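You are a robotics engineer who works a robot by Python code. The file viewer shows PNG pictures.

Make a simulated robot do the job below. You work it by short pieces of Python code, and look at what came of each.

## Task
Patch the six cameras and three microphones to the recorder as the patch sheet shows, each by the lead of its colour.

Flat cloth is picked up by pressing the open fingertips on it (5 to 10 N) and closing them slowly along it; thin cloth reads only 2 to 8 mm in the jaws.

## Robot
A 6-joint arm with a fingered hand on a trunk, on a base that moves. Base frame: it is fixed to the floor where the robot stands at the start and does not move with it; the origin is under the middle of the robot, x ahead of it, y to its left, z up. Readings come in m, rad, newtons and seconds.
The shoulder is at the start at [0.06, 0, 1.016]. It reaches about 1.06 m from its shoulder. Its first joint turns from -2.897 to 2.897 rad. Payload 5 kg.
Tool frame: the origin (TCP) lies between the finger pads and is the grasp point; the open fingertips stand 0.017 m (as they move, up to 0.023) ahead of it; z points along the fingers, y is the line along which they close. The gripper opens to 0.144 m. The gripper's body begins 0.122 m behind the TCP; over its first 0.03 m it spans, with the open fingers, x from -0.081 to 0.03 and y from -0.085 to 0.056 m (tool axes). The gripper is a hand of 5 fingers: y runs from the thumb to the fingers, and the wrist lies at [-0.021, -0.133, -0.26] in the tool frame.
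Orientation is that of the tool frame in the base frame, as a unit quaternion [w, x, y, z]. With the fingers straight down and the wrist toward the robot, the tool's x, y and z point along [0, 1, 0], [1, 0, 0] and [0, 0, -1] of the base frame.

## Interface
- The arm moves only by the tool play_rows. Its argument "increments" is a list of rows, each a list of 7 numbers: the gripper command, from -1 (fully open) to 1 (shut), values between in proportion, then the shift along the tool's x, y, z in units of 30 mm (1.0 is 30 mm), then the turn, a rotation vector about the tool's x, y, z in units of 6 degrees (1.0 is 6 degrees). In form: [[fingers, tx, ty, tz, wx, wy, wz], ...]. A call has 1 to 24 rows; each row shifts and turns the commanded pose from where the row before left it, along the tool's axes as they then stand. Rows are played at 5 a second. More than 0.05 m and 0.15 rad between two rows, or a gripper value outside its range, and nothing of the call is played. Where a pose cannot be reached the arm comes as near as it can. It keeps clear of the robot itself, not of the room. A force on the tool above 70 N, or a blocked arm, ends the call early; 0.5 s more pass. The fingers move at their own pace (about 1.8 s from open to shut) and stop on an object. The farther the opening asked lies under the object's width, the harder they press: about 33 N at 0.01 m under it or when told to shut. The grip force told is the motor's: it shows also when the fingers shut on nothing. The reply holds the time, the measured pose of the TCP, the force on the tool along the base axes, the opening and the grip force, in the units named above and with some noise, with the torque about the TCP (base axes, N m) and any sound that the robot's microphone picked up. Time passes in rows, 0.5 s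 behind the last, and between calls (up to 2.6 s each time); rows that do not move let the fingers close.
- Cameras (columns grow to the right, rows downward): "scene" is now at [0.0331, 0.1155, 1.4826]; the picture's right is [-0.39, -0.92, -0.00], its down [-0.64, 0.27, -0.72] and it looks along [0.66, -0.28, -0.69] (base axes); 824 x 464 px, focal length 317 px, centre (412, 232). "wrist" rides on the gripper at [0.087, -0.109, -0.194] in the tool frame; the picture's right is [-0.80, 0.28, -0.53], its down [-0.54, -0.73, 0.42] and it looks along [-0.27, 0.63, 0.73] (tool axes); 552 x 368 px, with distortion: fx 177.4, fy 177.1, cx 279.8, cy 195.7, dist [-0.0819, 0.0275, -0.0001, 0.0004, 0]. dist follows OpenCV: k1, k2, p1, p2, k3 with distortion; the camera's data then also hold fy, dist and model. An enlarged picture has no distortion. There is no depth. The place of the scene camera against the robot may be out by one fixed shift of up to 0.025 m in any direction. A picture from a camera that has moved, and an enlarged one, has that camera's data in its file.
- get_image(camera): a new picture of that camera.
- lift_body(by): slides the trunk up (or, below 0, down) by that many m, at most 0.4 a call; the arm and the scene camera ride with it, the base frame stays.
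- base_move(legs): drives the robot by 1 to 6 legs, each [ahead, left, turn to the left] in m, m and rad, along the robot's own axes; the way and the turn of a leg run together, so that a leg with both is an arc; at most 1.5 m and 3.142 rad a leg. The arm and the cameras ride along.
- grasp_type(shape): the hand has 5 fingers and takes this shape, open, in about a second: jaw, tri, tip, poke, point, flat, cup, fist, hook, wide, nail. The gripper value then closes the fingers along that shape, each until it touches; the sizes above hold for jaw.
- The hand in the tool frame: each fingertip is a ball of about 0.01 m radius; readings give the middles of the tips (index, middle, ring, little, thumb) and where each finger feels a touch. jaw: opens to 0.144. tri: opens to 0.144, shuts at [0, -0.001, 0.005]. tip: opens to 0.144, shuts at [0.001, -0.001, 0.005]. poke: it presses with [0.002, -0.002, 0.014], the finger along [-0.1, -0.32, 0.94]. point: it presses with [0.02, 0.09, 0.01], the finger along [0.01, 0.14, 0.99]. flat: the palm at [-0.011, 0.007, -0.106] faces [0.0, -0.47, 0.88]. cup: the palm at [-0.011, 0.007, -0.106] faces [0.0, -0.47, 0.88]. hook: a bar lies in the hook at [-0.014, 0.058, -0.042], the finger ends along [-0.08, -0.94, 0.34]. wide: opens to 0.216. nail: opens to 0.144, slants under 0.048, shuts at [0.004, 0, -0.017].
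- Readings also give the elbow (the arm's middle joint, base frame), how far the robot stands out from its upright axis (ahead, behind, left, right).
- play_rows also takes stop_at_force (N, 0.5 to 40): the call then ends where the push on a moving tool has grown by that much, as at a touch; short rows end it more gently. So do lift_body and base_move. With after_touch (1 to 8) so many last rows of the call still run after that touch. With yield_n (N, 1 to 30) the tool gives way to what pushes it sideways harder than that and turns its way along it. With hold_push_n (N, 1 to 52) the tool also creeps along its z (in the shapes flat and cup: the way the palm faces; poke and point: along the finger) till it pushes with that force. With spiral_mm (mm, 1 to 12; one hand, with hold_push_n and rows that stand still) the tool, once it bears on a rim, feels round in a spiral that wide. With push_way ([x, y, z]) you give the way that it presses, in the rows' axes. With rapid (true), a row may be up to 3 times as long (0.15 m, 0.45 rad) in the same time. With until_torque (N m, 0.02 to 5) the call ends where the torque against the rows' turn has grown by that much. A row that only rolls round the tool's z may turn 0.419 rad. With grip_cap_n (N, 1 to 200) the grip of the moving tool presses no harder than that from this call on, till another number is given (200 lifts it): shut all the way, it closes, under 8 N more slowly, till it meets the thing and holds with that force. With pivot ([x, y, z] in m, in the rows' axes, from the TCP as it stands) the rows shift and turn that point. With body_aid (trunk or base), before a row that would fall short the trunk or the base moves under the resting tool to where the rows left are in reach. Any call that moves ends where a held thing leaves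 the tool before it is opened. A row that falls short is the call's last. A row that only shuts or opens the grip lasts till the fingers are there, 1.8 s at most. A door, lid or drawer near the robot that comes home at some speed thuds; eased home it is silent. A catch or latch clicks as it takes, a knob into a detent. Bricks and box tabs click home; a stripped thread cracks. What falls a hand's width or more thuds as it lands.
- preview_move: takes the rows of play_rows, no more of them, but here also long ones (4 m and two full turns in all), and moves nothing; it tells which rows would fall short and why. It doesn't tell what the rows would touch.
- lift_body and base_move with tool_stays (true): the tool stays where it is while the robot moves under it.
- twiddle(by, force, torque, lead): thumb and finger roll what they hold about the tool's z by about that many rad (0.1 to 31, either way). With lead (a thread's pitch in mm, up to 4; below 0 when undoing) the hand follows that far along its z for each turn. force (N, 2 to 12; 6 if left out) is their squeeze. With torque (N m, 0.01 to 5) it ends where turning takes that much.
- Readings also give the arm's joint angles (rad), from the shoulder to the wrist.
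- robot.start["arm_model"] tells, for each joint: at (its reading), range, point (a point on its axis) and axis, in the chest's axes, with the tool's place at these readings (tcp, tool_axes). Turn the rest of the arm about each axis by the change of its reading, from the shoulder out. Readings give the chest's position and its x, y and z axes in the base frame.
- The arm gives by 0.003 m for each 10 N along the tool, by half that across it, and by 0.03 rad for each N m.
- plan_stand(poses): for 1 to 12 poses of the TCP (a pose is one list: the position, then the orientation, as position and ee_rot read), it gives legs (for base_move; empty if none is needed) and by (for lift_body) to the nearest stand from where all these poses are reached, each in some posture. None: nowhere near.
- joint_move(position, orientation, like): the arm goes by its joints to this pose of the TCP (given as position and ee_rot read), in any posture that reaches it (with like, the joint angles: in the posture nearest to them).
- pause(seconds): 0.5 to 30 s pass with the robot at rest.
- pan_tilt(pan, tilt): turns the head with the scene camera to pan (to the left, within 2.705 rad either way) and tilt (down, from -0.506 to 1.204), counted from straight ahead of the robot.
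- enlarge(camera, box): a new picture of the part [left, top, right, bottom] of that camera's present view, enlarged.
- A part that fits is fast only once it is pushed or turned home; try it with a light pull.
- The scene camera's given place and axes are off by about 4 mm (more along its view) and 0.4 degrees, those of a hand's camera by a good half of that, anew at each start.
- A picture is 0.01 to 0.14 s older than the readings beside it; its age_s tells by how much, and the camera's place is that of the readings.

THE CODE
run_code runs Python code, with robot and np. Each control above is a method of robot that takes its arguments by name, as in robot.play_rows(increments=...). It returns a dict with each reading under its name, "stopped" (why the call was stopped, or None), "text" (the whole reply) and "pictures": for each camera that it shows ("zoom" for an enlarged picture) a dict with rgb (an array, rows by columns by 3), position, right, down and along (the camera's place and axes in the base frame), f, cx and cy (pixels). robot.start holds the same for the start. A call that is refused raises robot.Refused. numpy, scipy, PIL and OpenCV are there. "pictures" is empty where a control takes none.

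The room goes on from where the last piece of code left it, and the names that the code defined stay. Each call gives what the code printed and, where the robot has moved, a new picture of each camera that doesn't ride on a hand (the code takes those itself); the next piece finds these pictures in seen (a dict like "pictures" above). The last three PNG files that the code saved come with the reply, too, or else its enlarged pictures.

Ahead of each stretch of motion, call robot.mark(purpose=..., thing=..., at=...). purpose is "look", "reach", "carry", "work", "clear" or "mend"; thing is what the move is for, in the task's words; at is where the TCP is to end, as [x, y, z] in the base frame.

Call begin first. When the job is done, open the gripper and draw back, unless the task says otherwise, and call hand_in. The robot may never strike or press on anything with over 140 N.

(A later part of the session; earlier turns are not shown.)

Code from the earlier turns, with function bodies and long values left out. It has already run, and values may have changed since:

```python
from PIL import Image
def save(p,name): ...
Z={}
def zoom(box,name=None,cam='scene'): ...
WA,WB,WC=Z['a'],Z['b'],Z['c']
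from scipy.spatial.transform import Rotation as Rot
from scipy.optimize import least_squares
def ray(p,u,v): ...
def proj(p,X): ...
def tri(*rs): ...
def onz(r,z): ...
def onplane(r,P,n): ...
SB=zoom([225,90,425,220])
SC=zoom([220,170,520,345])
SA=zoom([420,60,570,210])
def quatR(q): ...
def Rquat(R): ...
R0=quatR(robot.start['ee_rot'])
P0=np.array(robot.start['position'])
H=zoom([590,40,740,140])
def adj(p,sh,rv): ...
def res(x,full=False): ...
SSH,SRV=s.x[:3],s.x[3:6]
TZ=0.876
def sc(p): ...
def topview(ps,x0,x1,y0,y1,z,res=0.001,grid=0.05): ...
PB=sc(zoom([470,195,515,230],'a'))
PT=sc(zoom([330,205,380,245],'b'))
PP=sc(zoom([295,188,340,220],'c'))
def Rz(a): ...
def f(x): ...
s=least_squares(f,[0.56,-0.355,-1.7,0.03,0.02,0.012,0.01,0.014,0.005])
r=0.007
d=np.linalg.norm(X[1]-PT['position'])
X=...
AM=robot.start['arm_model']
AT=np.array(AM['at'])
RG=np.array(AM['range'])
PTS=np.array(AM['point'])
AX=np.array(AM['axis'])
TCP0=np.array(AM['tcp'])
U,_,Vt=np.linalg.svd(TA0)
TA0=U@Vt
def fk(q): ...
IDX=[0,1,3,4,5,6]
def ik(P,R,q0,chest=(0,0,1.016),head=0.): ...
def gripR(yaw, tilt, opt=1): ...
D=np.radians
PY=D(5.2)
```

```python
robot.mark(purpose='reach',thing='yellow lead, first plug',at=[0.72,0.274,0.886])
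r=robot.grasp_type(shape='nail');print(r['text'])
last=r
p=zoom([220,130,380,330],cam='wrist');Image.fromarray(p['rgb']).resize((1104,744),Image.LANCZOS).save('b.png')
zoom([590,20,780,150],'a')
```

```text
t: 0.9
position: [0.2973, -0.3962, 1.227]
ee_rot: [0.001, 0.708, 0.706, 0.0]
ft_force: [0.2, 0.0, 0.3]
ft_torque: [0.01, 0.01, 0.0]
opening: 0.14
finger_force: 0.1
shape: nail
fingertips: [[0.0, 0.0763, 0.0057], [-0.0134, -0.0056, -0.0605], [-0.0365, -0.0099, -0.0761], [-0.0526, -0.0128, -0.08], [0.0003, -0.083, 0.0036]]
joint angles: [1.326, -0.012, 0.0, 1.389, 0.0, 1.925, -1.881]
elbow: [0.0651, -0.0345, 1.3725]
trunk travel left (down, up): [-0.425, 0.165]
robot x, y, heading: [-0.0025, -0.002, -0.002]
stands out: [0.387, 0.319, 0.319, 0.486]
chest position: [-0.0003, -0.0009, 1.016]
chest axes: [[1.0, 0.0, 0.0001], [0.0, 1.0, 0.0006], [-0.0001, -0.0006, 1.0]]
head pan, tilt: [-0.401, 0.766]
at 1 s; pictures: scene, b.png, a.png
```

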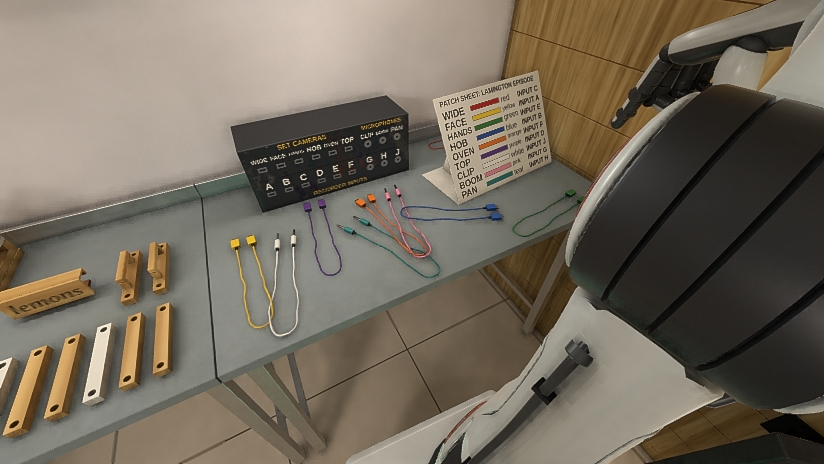

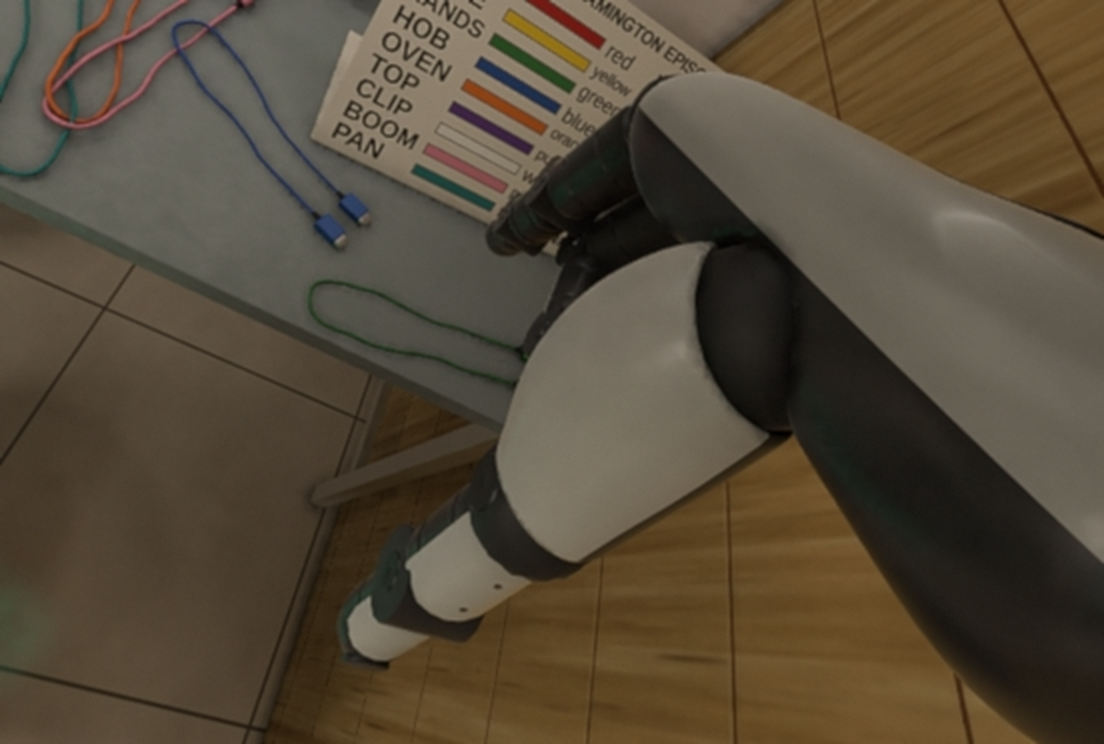

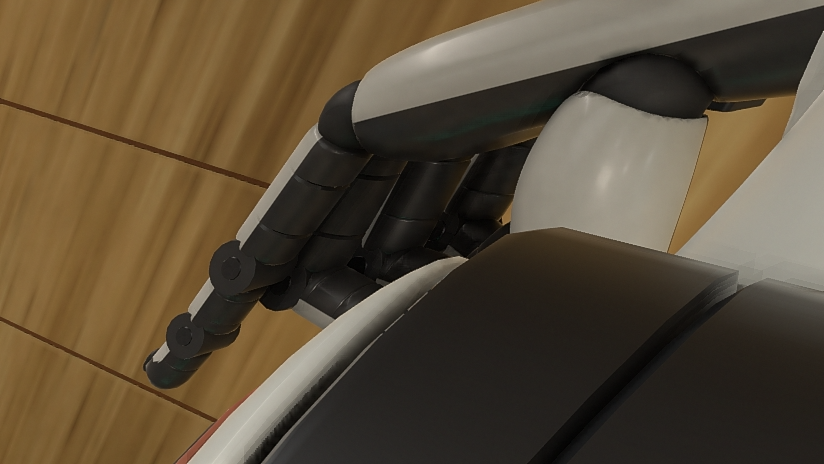

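```python
from scipy.spatial.transform import Slerp
from scipy.ndimage import gaussian_filter1d
def cur():
    return np.array(last['position'],float),quatR(last['ee_rot'])
def gval(op): return float(np.clip(1-op/0.072,-1,1))
G=[-1.0]
def path(wps,vmax=0.045,wmax=0.13,start=None,blend=0.35,nmin=2,acc=2.5):
    """wps: list of (P,R). Returns poses per row, corners rounded, eased at both ends."""
    P,R=start if start is not None else cur()
    Ps=[np.array(P,float)]+[np.array(w[0],float) for w in wps];Rs=[R]+[w[1] for w in wps]
    L=[max(np.linalg.norm(Ps[i+1]-Ps[i])/vmax,np.linalg.norm(Rot.from_matrix(Rs[i].T@Rs[i+1]).as_rotvec())/wmax,1e-6) for i in range(len(wps))]
    S=np.r_[0,np.cumsum(L)];T=S[-1]
    sl=Slerp(S,Rot.from_matrix(np.array(Rs)))
    def lin(s): return np.array([np.interp(s,S,np.array(Ps)[:,k]) for k in range(3)]),sl(np.clip(s,0,T))
    def at(s):
        for i in range(1,len(S)-1):
            b=blend*min(L[i-1],L[i])
            if abs(s-S[i])<b:
                u=(s-S[i]+b)/(2*b);pa,ra=lin(S[i]-b+u*b);pb,rb=lin(S[i]+u*b)
                return pa*(1-u)+pb*u,(ra*Rot.from_rotvec((ra.inv()*rb).as_rotvec()*u)).as_matrix()
        p,r=lin(s);return p,r.as_matrix()
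    n=nmin
    while True:
        v=np.minimum(1,np.minimum(np.arange(1,n+1),np.arange(n,0,-1))/acc)
        if v.sum()>=T: break
        n+=1
    ss=np.cumsum(v)/v.sum()*T
    return [at(s) for s in ss]
def torows(poses,g,start=None):
    P,R=start if start is not None else cur();rows=[]
    gs=[g]*len(poses) if np.isscalar(g) else g
    for (p,r),gg in zip(poses,gs):
        rows.append([float(gg)]+[float(x) for x in R.T@(p-P)/0.03]+[float(x) for x in Rot.from_matrix(R.T@r).as_rotvec()/D(6)])
        P,R=p,r
    return rows
def brief(r):
    ks=['t','position','ee_rot','ft_force','ft_torque','opening','finger_force','joint angles']
    print(' | '.join('%s %s'%(k,r.get(k)) for k in ks))
    known=('t:','position','ee_rot','ft_force:','ft_torque','opening','finger_force','shape','joint angles','elbow','trunk travel','robot x','stands out','chest','head pan','fingertips')
    for l in r['text'].split('\n'):
        if not l.startswith(known): print('   >',l)
    print('   tips',r['fingertips'][0],r['fingertips'][4],'stopped:',r['stopped'])
def play(rows,quiet=False,**kw):
    global last
    n=len(rows);k=-(-n//24);sz=-(-n//k)
    for i in range(0,n,sz):
        r=robot.play_rows(increments=rows[i:i+sz],**kw);last=r;G[0]=rows[min(i+sz,n)-1][0]
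        if r['stopped']: break
    if not quiet: brief(r)
    return r
def chest():
    ax=np.array(last['chest axes']);return np.array(last['chest position']),float(np.arctan2(ax[0][1],ax[0][0]))
def check(poses,q=None,every=1,ch=None,verbose=True):
    q=np.array(last['joint angles']) if q is None else np.array(q);c,h=chest() if ch is None else ch;worst=0;mj=0
    for i,(p,r) in enumerate(poses):
        q2,e,pts=ik(p,r,q,c,h);dj=np.abs(q2-q).max();q=q2;worst=max(worst,e);mj=max(mj,dj)
        if verbose and (i%every==0 or i==len(poses)-1): print(i,p.round(3),q.round(2),'e%.4f dj%.2f'%(e,dj),'elb',pts[3].round(2),'wr',pts[5].round(2))
    return q,worst,mj
TILT=D(25)
ps=path([([0.70,0.274,0.97],gripR(D(3),TILT))]);print(len(ps));check(ps,every=2)
print(robot.preview_move(increments=torows(ps,0.6))['text'])
```

```text
20
0 [ 0.306 -0.382  1.221] [ 1.3  -0.06  0.    1.46  0.03  1.86 -1.81] e0.0000 dj0.07 elb [ 0.06 -0.02  1.37] wr [ 0.17 -0.4   1.48]
2 [ 0.345 -0.316  1.196] [ 1.16 -0.26  0.    1.72  0.12  1.59 -1.48] e0.0000 dj0.19 elb [0.04 0.05 1.37] wr [ 0.2  -0.32  1.45]
4 [ 0.389 -0.243  1.168] [ 0.93 -0.44  0.    1.95  0.13  1.29 -1.03] e0.0000 dj0.24 elb [-0.01  0.09  1.35] wr [ 0.23 -0.23  1.42]
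6 [ 0.433 -0.17   1.14 ] [ 0.6  -0.55  0.    2.11 -0.05  1.03 -0.4 ] e0.0000 dj0.34 elb [-0.07  0.09  1.34] wr [ 0.27 -0.15  1.38]
8 [ 0.477 -0.098  1.112] [ 0.22 -0.56  0.    2.19 -0.47  0.91  0.38] e0.0000 dj0.40 elb [-0.09  0.03  1.34] wr [ 0.31 -0.06  1.35]
10 [ 0.521 -0.025  1.085] [-0.12 -0.43  0.    2.18 -0.88  0.99  1.06] e0.0000 dj0.31 elb [-0.05 -0.01  1.35] wr [0.36 0.04 1.32]
12 [0.564 0.048 1.057] [-0.35 -0.22  0.    2.09 -1.11  1.15  1.5 ] e0.0000 dj0.20 elb [ 0.02 -0.01  1.37] wr [0.4  0.13 1.29]
14 [0.608 0.121 1.029] [-0.5   0.03  0.    1.91 -1.21  1.31  1.78] e0.0000 dj0.13 elb [0.1  0.02 1.37] wr [0.45 0.22 1.26]
16 [0.652 0.194 1.001] [-0.6   0.3   0.    1.65 -1.25  1.48  1.93] e0.0000 dj0.14 elb [0.18 0.08 1.34] wr [0.5  0.3  1.23]
18 [0.691 0.259 0.976] [-0.66  0.57  0.    1.32 -1.28  1.67  1.99] e0.0000 dj0.16 elb [0.24 0.14 1.29] wr [0.55 0.38 1.2 ]
19 [0.7   0.274 0.97 ] [-0.67  0.63  0.    1.24 -1.29  1.72  1.99] e0.0000 dj0.09 elb [0.25 0.15 1.28] wr [0.56 0.4  1.2 ]
would fall short: row 6, 7, 8, 9, 10, 11, 12, 13, 14, 15, 16, 17, 18, 19, 20 (row 6: the arm would meet the robot's body; short by 0.045 m and 0.087 rad; another posture of the arm reaches the last pose; with body_aid the robot looks for a place from which the rows are in reach)
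fingertips at the last pose, as now bent (base frame): [[0.705, 0.199, 0.966], [0.661, 0.278, 1.021], [0.633, 0.282, 1.025], [0.617, 0.285, 1.022], [0.695, 0.358, 0.969]]
at 1 s; pictures: scene
```

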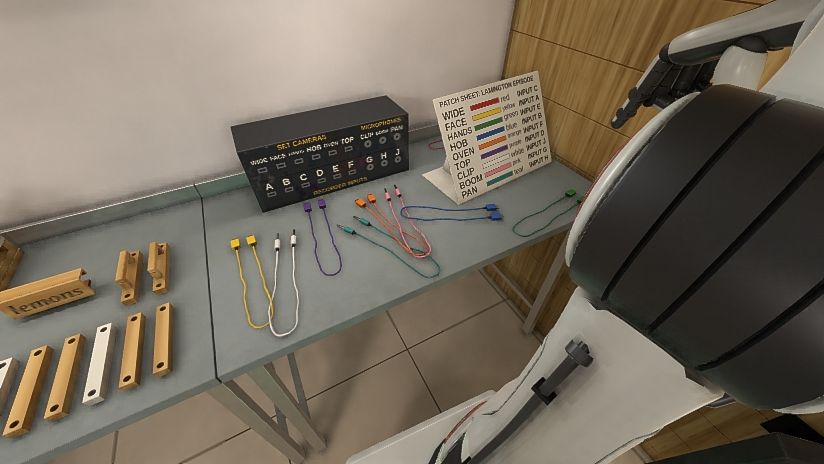

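```python
def jposes(q0,q1,n=12,ch=None):
    c,h=chest() if ch is None else ch;out=[]
    for u in np.linspace(0,1,n+1)[1:]:
        p,r,_=fk(np.array(q0)*(1-u)+np.array(q1)*u);out.append((Rz(h)@p+c,Rz(h)@r))
    return out
tgt=([0.705,0.274,0.95],gripR(D(3),TILT))
q1,e,_=ik(*tgt,[-0.67,0.63,0,1.24,-1.29,1.72,1.99],chest()[0])
w=jposes(last['joint angles'],q1);w[-1]=tgt
ps=path(w,wmax=0.14);print(len(ps));check(ps,every=2)
print(robot.preview_move(increments=torows(ps[1::2],0.6))['text'])
```

```text
22
0 [ 0.308 -0.389  1.221] [ 1.29 -0.01  0.    1.39 -0.02  1.91 -1.8 ] e0.0000 dj0.08 elb [ 0.07 -0.04  1.37] wr [ 0.18 -0.42  1.48]
2 [ 0.357 -0.357  1.192] [ 1.12  0.05  0.    1.38 -0.13  1.89 -1.47] e0.0000 dj0.19 elb [ 0.09 -0.05  1.37] wr [ 0.26 -0.41  1.46]
4 [ 0.417 -0.312  1.158] [ 0.91  0.12  0.    1.37 -0.27  1.86 -1.06] e0.0000 dj0.21 elb [ 0.11 -0.06  1.36] wr [ 0.36 -0.38  1.44]
6 [ 0.478 -0.259  1.123] [ 0.7   0.19  0.    1.35 -0.4   1.84 -0.65] e0.0000 dj0.21 elb [ 0.14 -0.07  1.36] wr [ 0.46 -0.33  1.41]
8 [ 0.534 -0.2    1.088] [ 0.49  0.26  0.    1.33 -0.53  1.81 -0.24] e0.0000 dj0.20 elb [ 0.17 -0.06  1.35] wr [ 0.54 -0.25  1.38]
10 [ 0.584 -0.136  1.053] [ 0.29  0.33  0.    1.32 -0.66  1.79  0.16] e0.0000 dj0.20 elb [ 0.2  -0.04  1.34] wr [ 0.6  -0.16  1.34]
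12 [ 0.628 -0.067  1.02 ] [ 0.09  0.39  0.    1.31 -0.79  1.76  0.55] e0.0000 dj0.20 elb [ 0.23 -0.02  1.33] wr [ 0.64 -0.05  1.31]
14 [0.665 0.009 0.991] [-0.11  0.46  0.    1.3  -0.92  1.74  0.94] e0.0000 dj0.19 elb [0.25 0.02 1.32] wr [0.66 0.07 1.28]
16 [0.691 0.09  0.97 ] [-0.3   0.53  0.    1.28 -1.04  1.72  1.31] e0.0000 dj0.19 elb [0.26 0.06 1.3 ] wr [0.65 0.18 1.24]
18 [0.705 0.177 0.957] [-0.48  0.59  0.    1.27 -1.16  1.7   1.67] e0.0000 dj0.17 elb [0.26 0.11 1.29] wr [0.62 0.29 1.21]
20 [0.705 0.256 0.951] [-0.63  0.64  0.    1.26 -1.25  1.68  1.96] e0.0000 dj0.13 elb [0.25 0.14 1.28] wr [0.58 0.38 1.18]
21 [0.705 0.274 0.95 ] [-0.67  0.66  0.    1.24 -1.28  1.68  2.02] e0.0000 dj0.06 elb [0.25 0.15 1.27] wr [0.57 0.4  1.18]
every row is in reach
fingertips at the last pose, as now bent (base frame): [[0.709, 0.2, 0.945], [0.665, 0.278, 1.0], [0.638, 0.282, 1.005], [0.621, 0.285, 1.002], [0.7, 0.358, 0.948]]
at 1 s; pictures: scene
```

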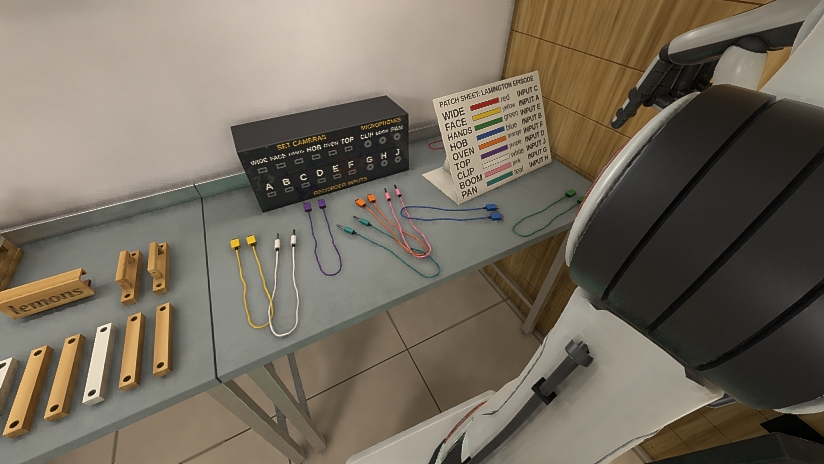

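```python
robot.mark(purpose='reach',thing='yellow lead, first plug',at=[0.72,0.274,0.886])
ARC=ps
r=play(torows(ps[:13],gval(0.03)))
print(r['fingertips'],r['chest position'],list(r['pictures']))
def wr(name=None,scale=2):
    p=robot.get_image(camera='wrist')['pictures']['wrist']
    if name: Image.fromarray(p['rgb']).resize((552*scale,368*scale),Image.LANCZOS).save(name+'.png')
    return p
W1=wr('a')
```

```text
t 4.8 | position [0.6265, -0.0659, 1.0197] | ee_rot [-0.2, 0.957, 0.18, -0.108] | ft_force [0.6, -0.4, -0.5] | ft_torque [0.03, 0.0, 0.04] | opening 0.0293 | finger_force 0.0 | joint angles [0.087, 0.384, 0.0, 1.321, -0.789, 1.759, 0.553]
   > joints allow a turn about the tool's z of: [0.698, -2.793]
   tips [0.0032, 0.0254, -0.016] [0.0027, -0.0272, -0.0177] stopped: None
[[0.0032, 0.0254, -0.016], [-0.0128, -0.0051, -0.0668], [-0.0349, -0.0088, -0.0795], [-0.052, -0.0104, -0.0875], [0.0027, -0.0272, -0.0177]] [0.0005, 0.0013, 1.0156] []
at 5 s; pictures: scene, a.png
```

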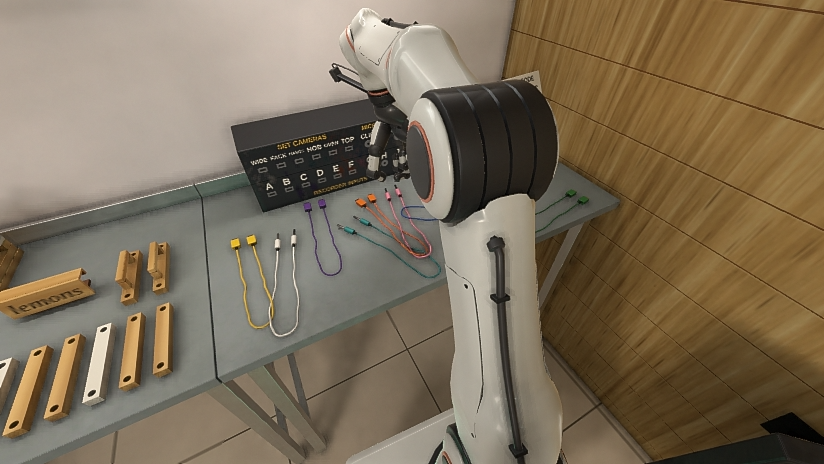

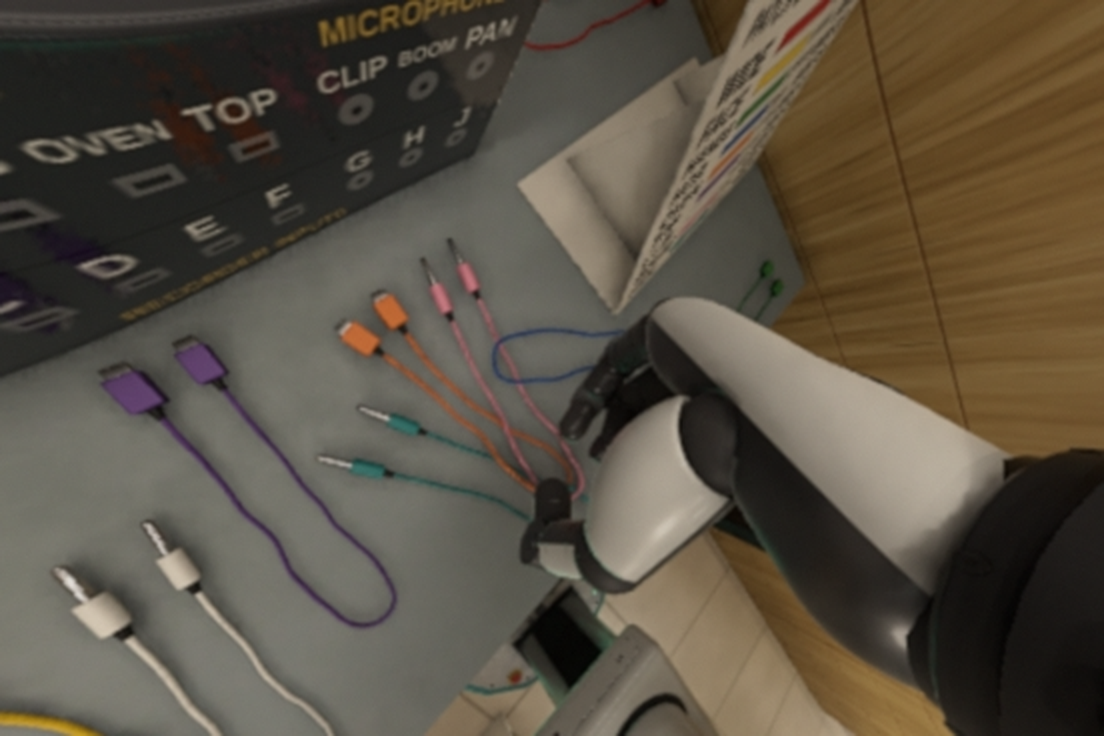

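```python
def zw(box,name=None,scale=2):
    p=robot.enlarge(camera='wrist',box=[float(b) for b in box])['pictures']['zoom']
    if name:
        h,w=p['rgb'].shape[:2];Image.fromarray(p['rgb']).resize((int(w*scale),int(h*scale)),Image.LANCZOS).save(name+'.png');Z[name]=p
    return p
R1=zw([255,0,375,80],'a')
F1=zw([235,180,365,300],'b')
S1=zoom([340,90,440,200],'c')
L1=dict(last)
```

```text
at 5 s; pictures: a.png, b.png, c.png
```

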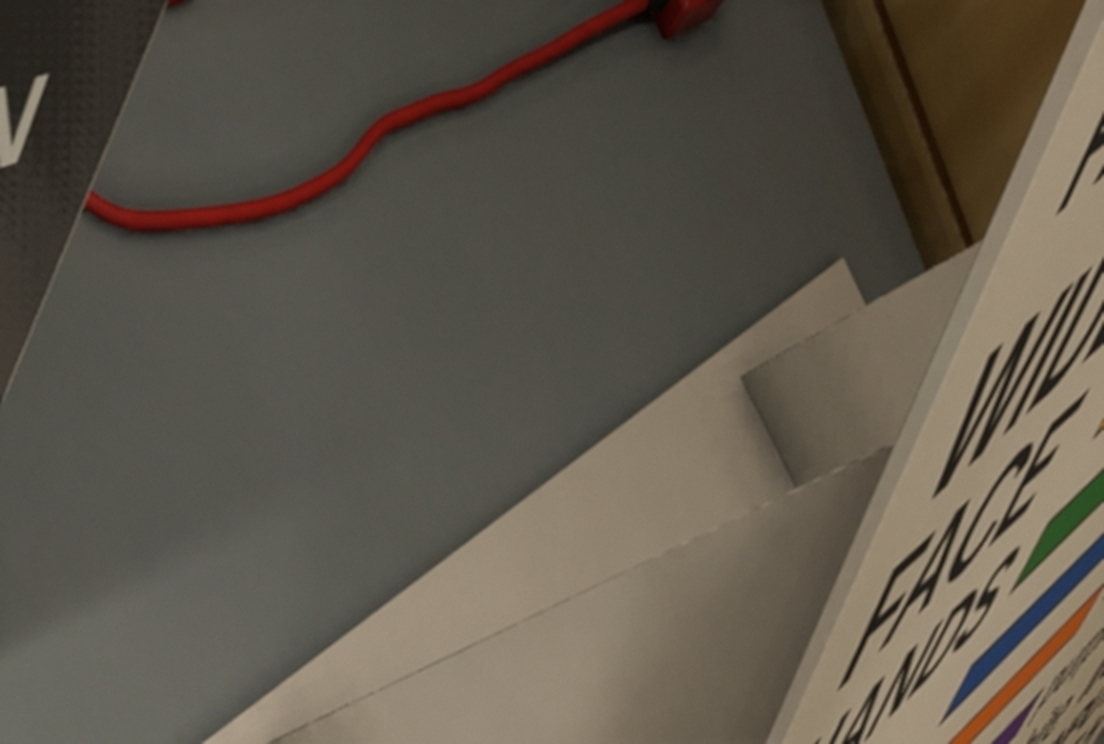

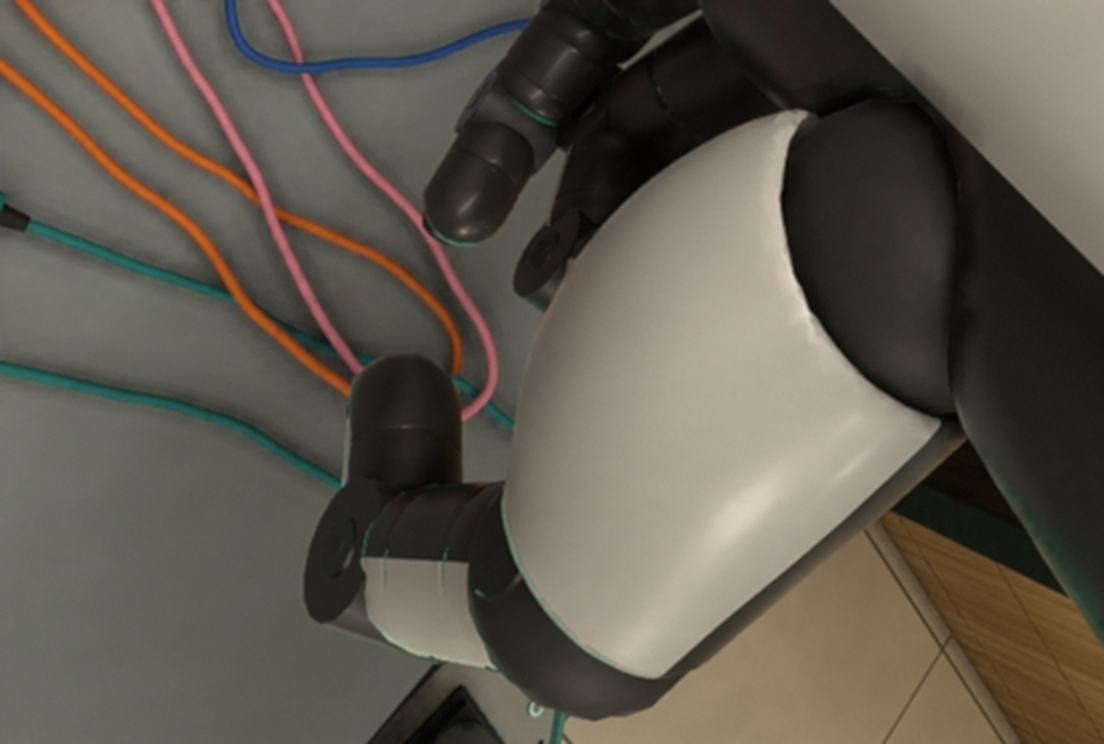

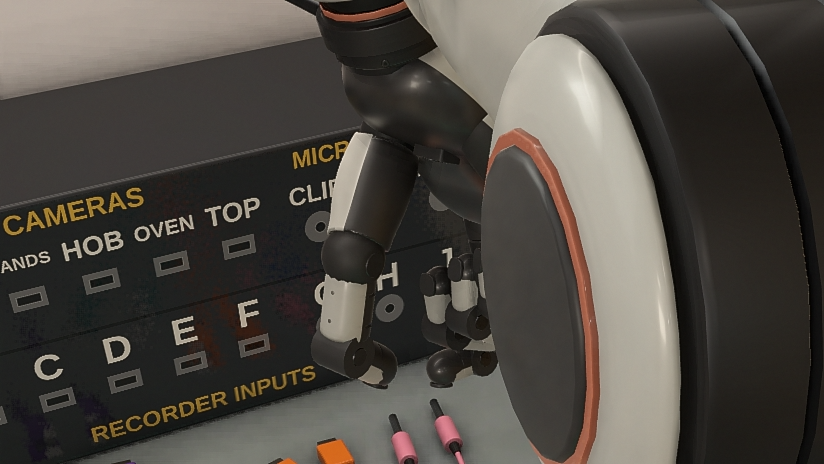

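```python
P,R=cur()
def tool(X): return R.T@(X-P)
tips=np.array(last['fingertips'])@R.T+P
print('wrist proj',proj(F1,tips)*2);print('scene proj',proj(sc(S1),tips))
print('thumb IP wrist',tool(onplane(ray(F1,338/2,550/2),P+R[:,0]*0.014,R[:,0])))
print('thumb IP scene',tool(onplane(ray(sc(S1),359,358),P-R[:,0]*0.008,R[:,0])))
print('thumb MCP scene',tool(onplane(ray(sc(S1),372,266),P-R[:,0]*0.008,R[:,0])))
print('index DIP wrist',tool(onplane(ray(F1,475/2,108/2),P+R[:,0]*0.014,R[:,0])))
print('middle DIP wrist',tool(onplane(ray(F1,545/2,250/2),P-R[:,0]*0.003,R[:,0])))
for nm,uv in dict(redplug=(690,15),redrelief=(650,8),cable=(380,130),loop=(90,205),foot=(843,259),tabedge=(822,0),tabedge2=(925,268)).items():
    print(nm,onz(ray(R1,uv[0]/2,uv[1]/2),TZ+(0.006 if 'red' in nm else 0.002)))
Image.fromarray(topview([W1],0.4,1.15,-0.8,0.3,TZ+0.003,res=0.001,grid=0.1)).save('a.png')
```

```text
wrist proj [[463.4626 196.6307]
 [651.8329 278.5808]
 [796.3097 339.3989]
 [905.044  384.7932]
 [398.4826 409.718 ]]
scene proj [[432.525  375.026 ]
 [430.4615 290.2723]
 [459.231  276.0378]
 [483.6433 268.223 ]
 [364.1971 372.1962]]
thumb IP wrist [ 0.014  -0.0613 -0.037 ]
thumb IP scene [-0.008  -0.0425 -0.0284]
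thumb MCP scene [-0.008  -0.0447 -0.0762]
index DIP wrist [ 0.014   0.0364 -0.0305]
middle DIP wrist [-0.003   0.0031 -0.0458]
redplug [ 0.9881 -0.592   0.882 ]
redrelief [ 0.9916 -0.5744  0.882 ]
cable [ 0.9764 -0.4485  0.878 ]
loop [ 0.9722 -0.3408  0.878 ]
foot [ 0.9151 -0.6318  0.878 ]
tabedge [ 0.9891 -0.6689  0.878 ]
tabedge2 [ 0.9055 -0.6753  0.878 ]
at 5 s; pictures: a.png
```

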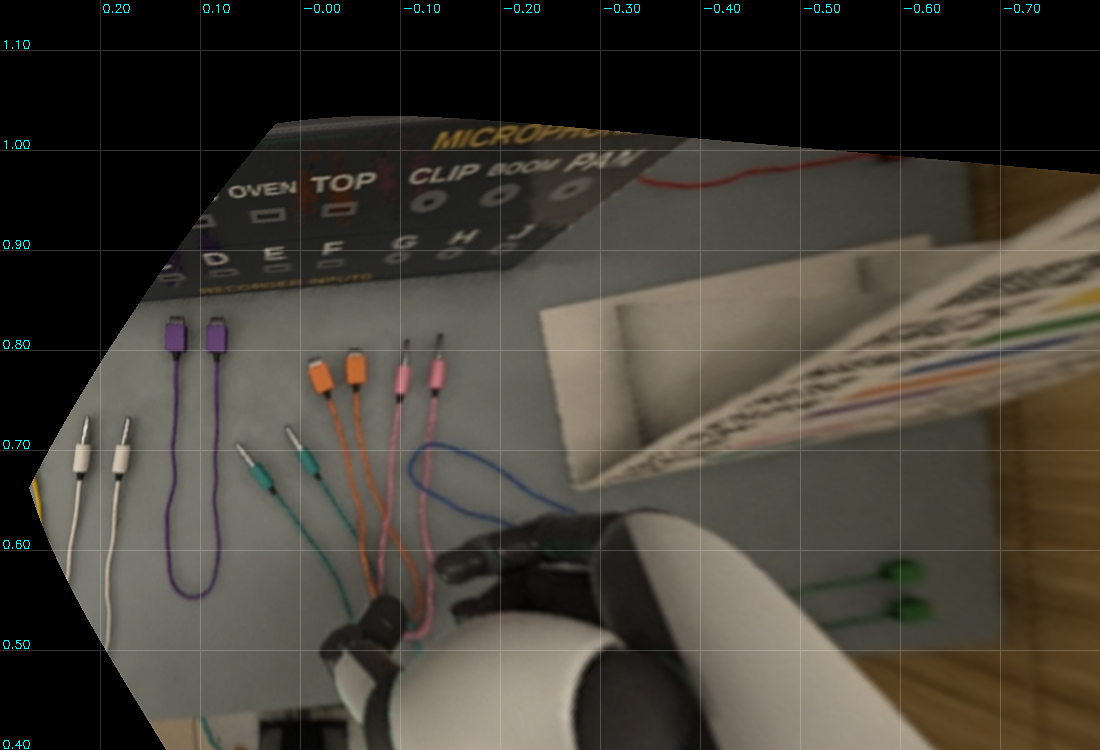

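```python
K1a=zw([155,20,265,105],'a')
K1b=zw([45,55,165,155],'b')
K1c=zw([150,110,250,185],'c')
for p in (K1a,K1b,K1c): print(p['f'],p['rgb'].shape)
```

```text
699.0 (372, 552, 3)
614.0 (372, 552, 3)
828.9 (372, 552, 3)
at 5 s; pictures: a.png, b.png, c.png
```

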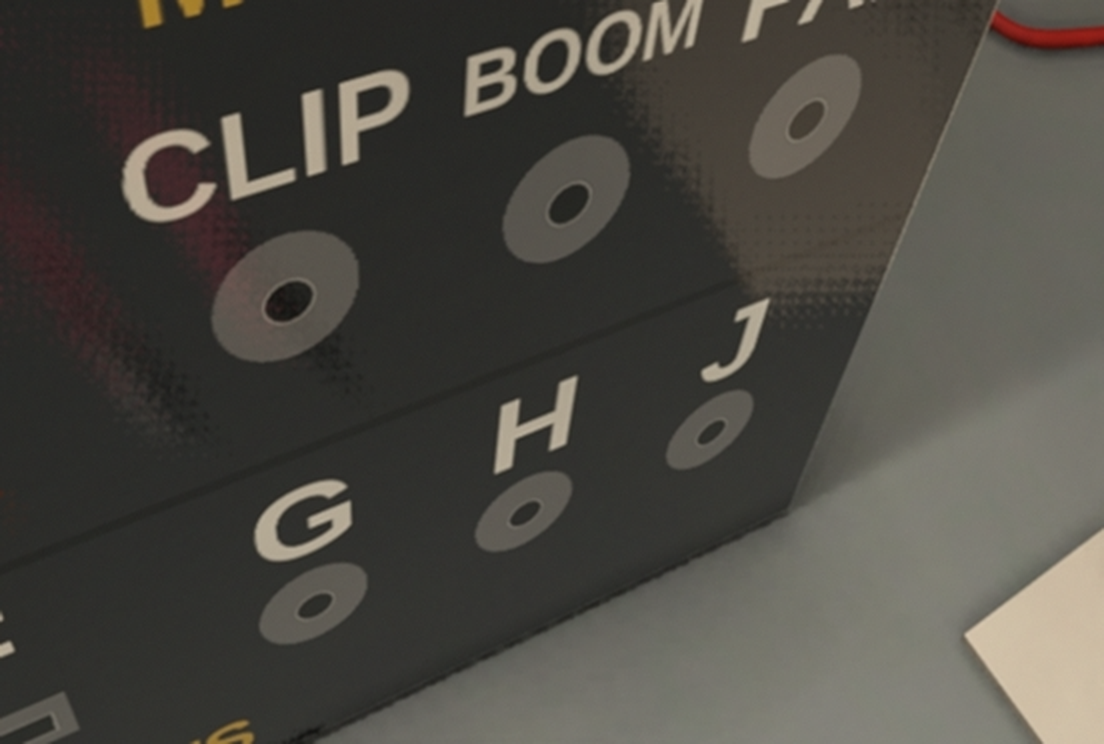

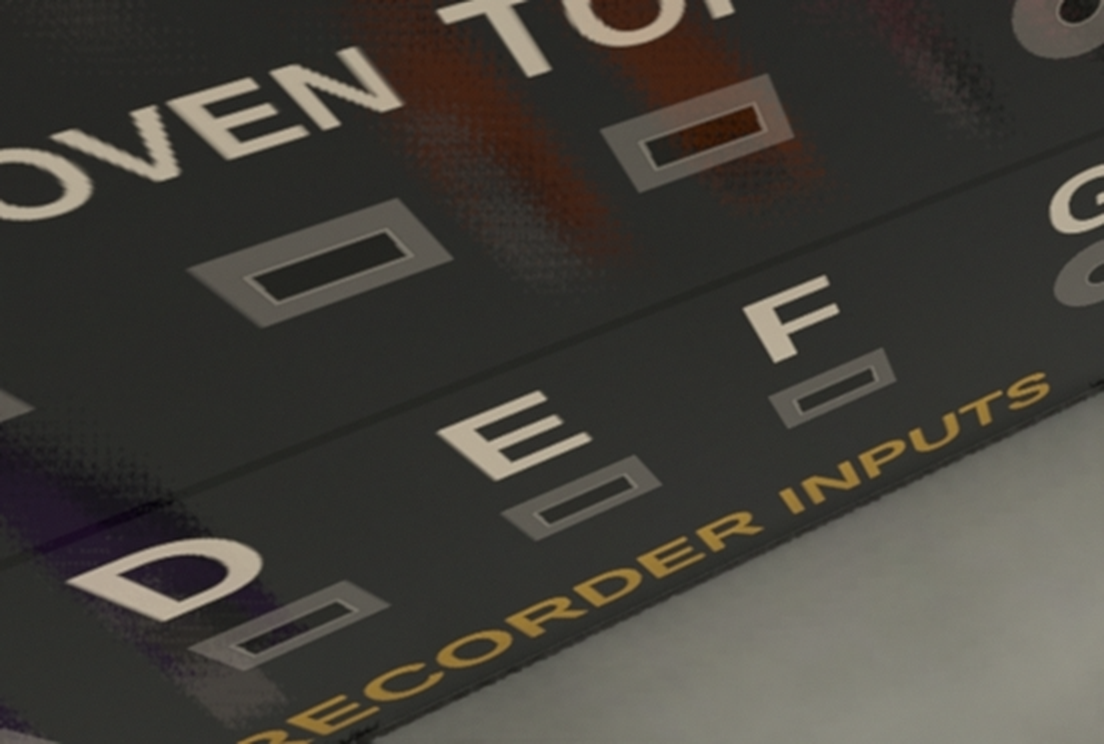

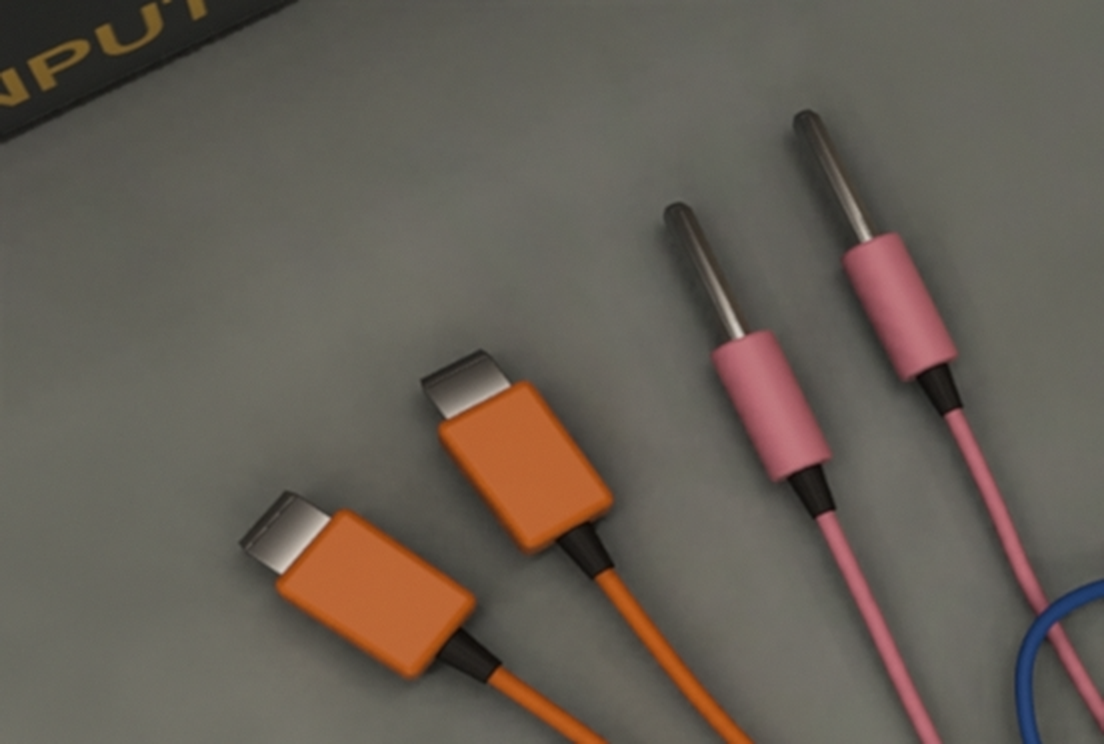

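```python
UP=['WIDE','FACE','HANDS','HOB','OVEN','TOP','CLIP','BOOM','PAN'];LO=list('ABCDEFGHJ')
def camR(p):
    M=np.stack([p['right'],p['down'],p['along']],1);U,_,Vt=np.linalg.svd(M);return U@Vt
def wadj(p,off,extra=None):
    # off: shift and turn in the camera's own axes
    q=dict(p);C=camR(p);o=np.array(off,float)+(0 if extra is None else extra)
    q['position']=np.array(p['position'])+C@o[:3];C2=C@Rot.from_rotvec(o[3:6]).as_matrix()
    q['right'],q['down'],q['along']=C2.T;return q
def sockpos(pm,name):
    x,y,yaw,zl,zu,pt,gap=pm[:7]
    col=(UP+LO).index(name)%9;u=pt*col+(gap if col>5 else 0)
    return np.array([x+np.sin(yaw)*u,y-np.cos(yaw)*u,zu if name in UP else zl])
OBS=[] # (view id, kind, picture, name, u, v, sigma)
def addobs(vid,kind,p,d,scale=1,sig=1.0):
    for k,(u,v) in d.items(): OBS.append((vid,kind,p,k,u/scale,v/scale,sig))
addobs('s0','s',SB,dict(WIDE=(189,287),FACE=(255,270),HANDS=(319,254),HOB=(380,239),OVEN=(439,224),TOP=(496,209),CLIP=(565,192),BOOM=(618,179),PAN=(669,166),A=(222,372),B=(284,355),C=(343,339),D=(400,323),E=(455,307),F=(509,293),G=(574,275),H=(623,261),J=(672,248),BL=(192,437),BR=(711,286),TR=(710,84)))
addobs('w0','w',WA,dict(WIDE=(129,84),A=(131,148),PAN=(394,281),J=(376,319),F=(289,258),TOP=(302,212),BL=(105,165),BR=(386,353),TR=(434,264)))
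addobs('w1','w',K1a,dict(CLIP=(289,301),BOOM=(568,203),PAN=(807,120),G=(315,605),H=(525,513),J=(711,431),BR=(789,511),footL=(964,635)),2,0.6)
addobs('w1','w',K1b,dict(OVEN=(327,266),TOP=(701,136),D=(293,627),E=(585,499),F=(835,389)),2,0.6)
addobs('s0','s',SA,dict(footL=(187,355)))
addobs('w0','w',WC,dict(footL=(267,104)))
addobs('s0','s',S1,dict(HANDS=(28,299),HOB=(101,281),OVEN=(171,263),TOP=(239,246),C=(57,399),D=(125,381),E=(191,362),F=(254,345)))
OBS[-8:]=[('s1',)+o[1:] for o in OBS[-8:]]
FIX=[('s0','s',H,np.array(robot.start['fingertips'][:3])@R0.T+P0,np.array([[158,386],[218,376],[268,349]]),3.),('s1','s',S1,tips[[0,4]],np.array([[443,369],[379,369]]),2.5),('w1','w',F1,tips[[0,4]],np.array([[467,201],[404,408]])/2,2.)]
def bundle(verbose=True):
    global PM,WOFF,SSH,SRV,LM
    vids=sorted({o[0] for o in OBS});free=sorted({o[3] for o in OBS if o[3] not in UP+LO})
    x0=np.r_[0.84,0.2,PY,0.93,1.006,0.0465,0.013,np.zeros(12),np.zeros(6*len(vids))]
    for k in free: x0=np.r_[x0,tri(*[ray(o[2],o[4],o[5]) for o in OBS if o[3]==k])[0]]
    def cam(x,vid,kind,p):
        i=19+6*vids.index(vid);e=x[i:i+6]
        return wadj(p,x[7:13],e) if kind=='w' else adj(p,x[13:16]+e[:3],x[16:19]+e[3:])
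    def f(x):
        out=[];b=19+6*len(vids);cache={}
        for vid,kind,p,k,u,v,sg in OBS:
            X=sockpos(x,k) if k in UP+LO else x[b+3*free.index(k):b+3*free.index(k)+3]
            if id(p) not in cache: cache[id(p)]=cam(x,vid,kind,p)
            out+=list((proj(cache[id(p)],X)-[u,v])/sg)
        for vid,kind,p,X,uv,sg in FIX: out+=list(((proj(cam(x,vid,kind,p),X)-uv)/sg).ravel())
        out+=list(x[7:10]/0.002)+list(x[10:13]/0.004)+list(x[13:16]/0.015)+list(x[16:19]/0.006)
        out+=list((x[19:b].reshape(-1,6)/[3e-4,3e-4,3e-4,1e-3,1e-3,1e-3]).ravel())
        return np.array(out)
    s=least_squares(f,x0,x_scale=0.001);x=s.x
    PM,WOFF,SSH,SRV=x[:7],x[7:13],x[13:16],x[16:19];b=19+6*len(vids);LM={k:x[b+3*i:b+3*i+3] for i,k in enumerate(free)}
    sd=np.sqrt(np.diag(np.linalg.inv(s.jac.T@s.jac)))
    if verbose:
        print('cost',s.cost,len(s.fun),'maxres',np.abs(s.fun).max());print('panel',PM,np.degrees(PM[2]),'\n   sd',sd[:7]);print('wrist',WOFF,'\n   sd',sd[7:13]);print('scene',SSH,SRV);print(LM)
    return s
def wc(p): return wadj(p,WOFF)
s=bundle()
```

```text
cost 18.651592273989483 156 maxres 2.7140230443253586
panel [0.8503 0.2112 0.0843 0.916  0.9957 0.0479 0.0124] 4.829677161076919 
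   sd [0.0012 0.001  0.003  0.0012 0.0011 0.0001 0.0002]
wrist [-0.0014 -0.0009 -0.0021 -0.0007  0.0031  0.0016] 
   sd [0.0007 0.0008 0.0011 0.0018 0.0012 0.0023]
scene [ 0.0037  0.0069 -0.0165] [0.0041 0.0071 0.0031]
{'BL': array([0.8496, 0.2509, 0.8619]), 'BR': array([ 0.8872, -0.2218,  0.8632]), 'TR': array([ 0.887 , -0.223 ,  1.0595]), 'footL': array([ 0.8448, -0.2528,  0.8618])}
at 5 s; pictures: none, as the robot has not moved
```

```python
TZ=0.862;PY=PM[2]
Image.fromarray(topview([sc(zoom([200,200,400,350]))],0.42,0.85,0.0,0.42,TZ+0.012,res=0.0005,grid=0.05)).save('b.png')
Yz=sc(SC)
print([onz(ray(Yz,*uv),TZ+0.012) for uv in((55,191),(97,184))])
r=robot.grasp_type(shape='tip');last=r;brief(r);print(r['fingertips'])
tgt=([0.715,0.288,0.935],gripR(D(3),D(30)))
q1,e,_=ik(*tgt,[-0.67,0.63,0,1.24,-1.29,1.72,1.99],chest()[0])
w=jposes(last['joint angles'],q1,6);w[-1]=tgt
ps=path(w,wmax=0.14);check(ps,every=3)
r=play(torows(ps,gval(0.028)));print(r['fingertips'])
W2=wr('a')
```

```text
[array([0.7387, 0.3245, 0.874 ]), array([0.7329, 0.2862, 0.874 ])]
t 5.8 | position [0.6266, -0.0659, 1.0195] | ee_rot [-0.2, 0.957, 0.18, -0.108] | ft_force [0.0, 0.7, -1.3] | ft_torque [0.0, 0.02, -0.01] | opening 0.1373 | finger_force 0.0 | joint angles [0.087, 0.384, 0.0, 1.321, -0.791, 1.759, 0.552]
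   tips [-0.0008, 0.0798, 0.0044] [0.0011, -0.0807, 0.0042] stopped: None
[[-0.0008, 0.0798, 0.0044], [-0.0128, -0.0051, -0.0668], [-0.0349, -0.0088, -0.0795], [-0.052, -0.0104, -0.0875], [0.0011, -0.0807, 0.0042]]
0 [ 0.634 -0.053  1.013] [ 0.05  0.39  0.    1.33 -0.81  1.74  0.63] e0.0000 dj0.08 elb [ 0.23 -0.01  1.33] wr [ 0.64 -0.03  1.31]
3 [0.681 0.043 0.974] [-0.2   0.49  0.    1.31 -0.98  1.7   1.15] e0.0000 dj0.18 elb [0.26 0.04 1.31] wr [0.66 0.12 1.26]
6 [0.712 0.158 0.948] [-0.45  0.58  0.    1.3  -1.15  1.65  1.68] e0.0000 dj0.17 elb [0.26 0.1  1.29] wr [0.63 0.28 1.2 ]
9 [0.716 0.272 0.936] [-0.66  0.66  0.    1.29 -1.29  1.6   2.12] e0.0000 dj0.12 elb [0.26 0.15 1.27] wr [0.57 0.4  1.16]
10 [0.715 0.288 0.935] [-0.69  0.68  0.    1.28 -1.31  1.6   2.18] e0.0000 dj0.06 elb [0.25 0.16 1.27] wr [0.56 0.41 1.15]
t 9.1 | position [0.7131, 0.2883, 0.9365] | ee_rot [-0.011, 0.966, 0.026, 0.255] | ft_force [0.1, -0.1, 0.5] | ft_torque [0.04, 0.02, 0.01] | opening 0.0257 | finger_force 0.0 | joint angles [-0.689, 0.667, 0.0, 1.281, -1.302, 1.602, 2.166]
   > joints allow a turn about the tool's z of: [1.571, -1.92]
   tips [0.0007, 0.0234, 0.0054] [0.0, -0.026, 0.0039] stopped: None
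[[0.0007, 0.0234, 0.0054], [-0.0128, -0.0051, -0.0668], [-0.0349, -0.0088, -0.0795], [-0.052, -0.0104, -0.0875], [0.0, -0.026, 0.0039]]
at 9 s; pictures: scene, b.png, a.png
```

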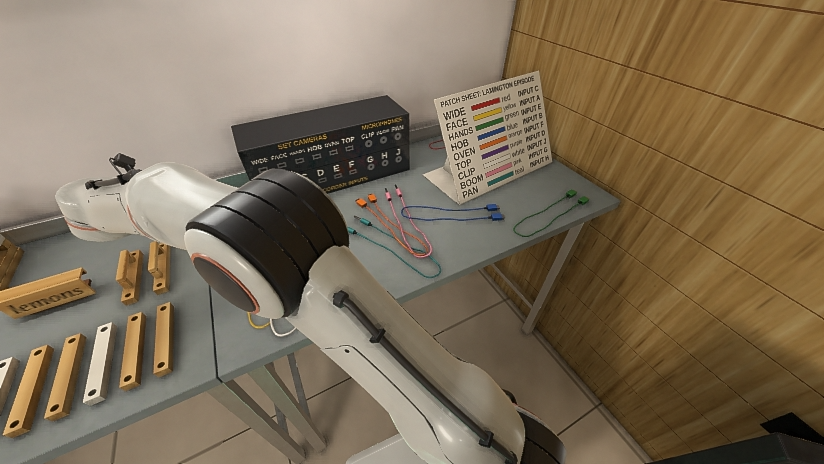

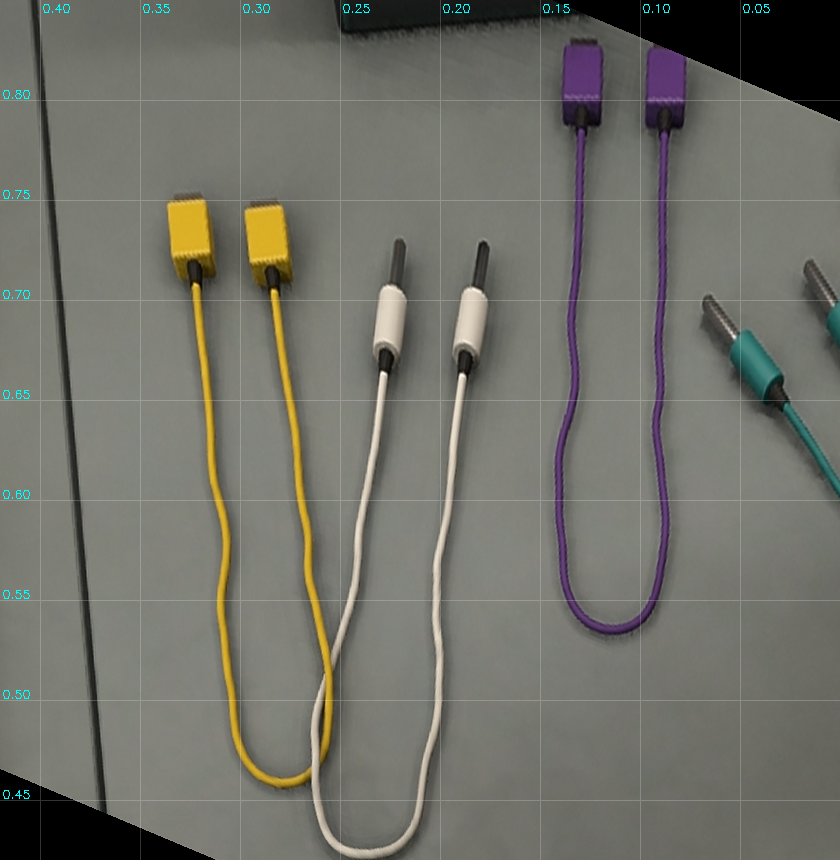

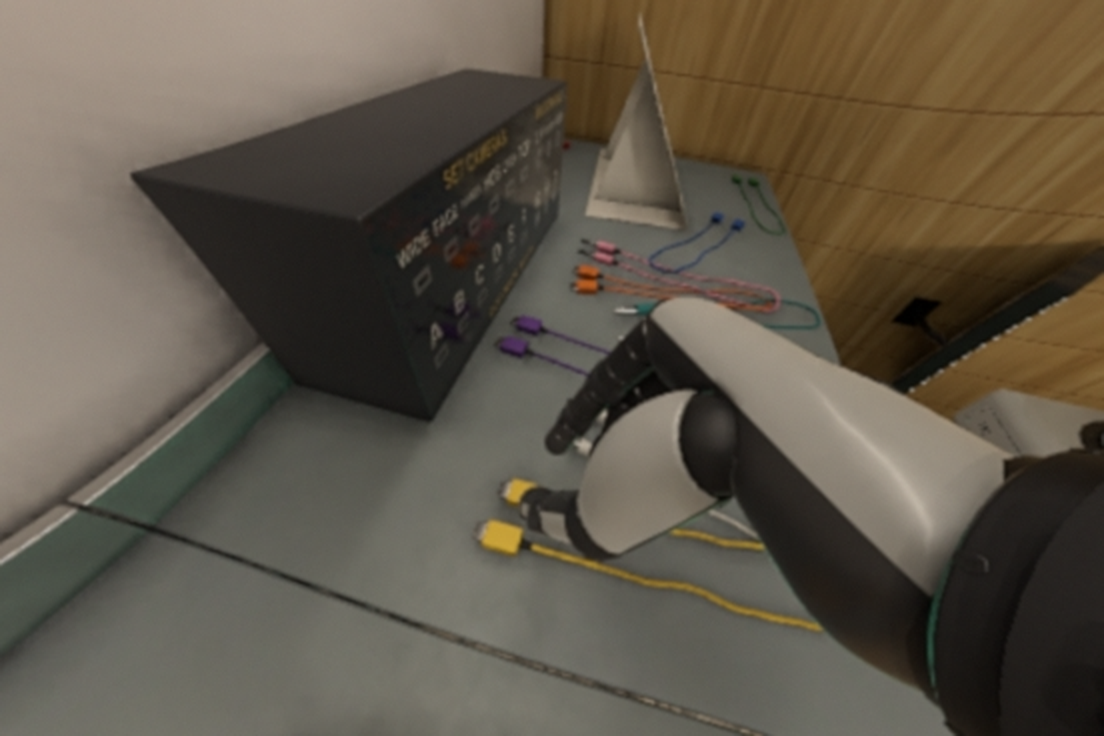

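```python
K2a=zw([225,205,315,290],'a')
K2b=zw([190,110,260,215],'b')
K2c=zw([235,70,345,185],'c')
L2=dict(last)
```

```text
at 9 s; pictures: a.png, b.png, c.png
```

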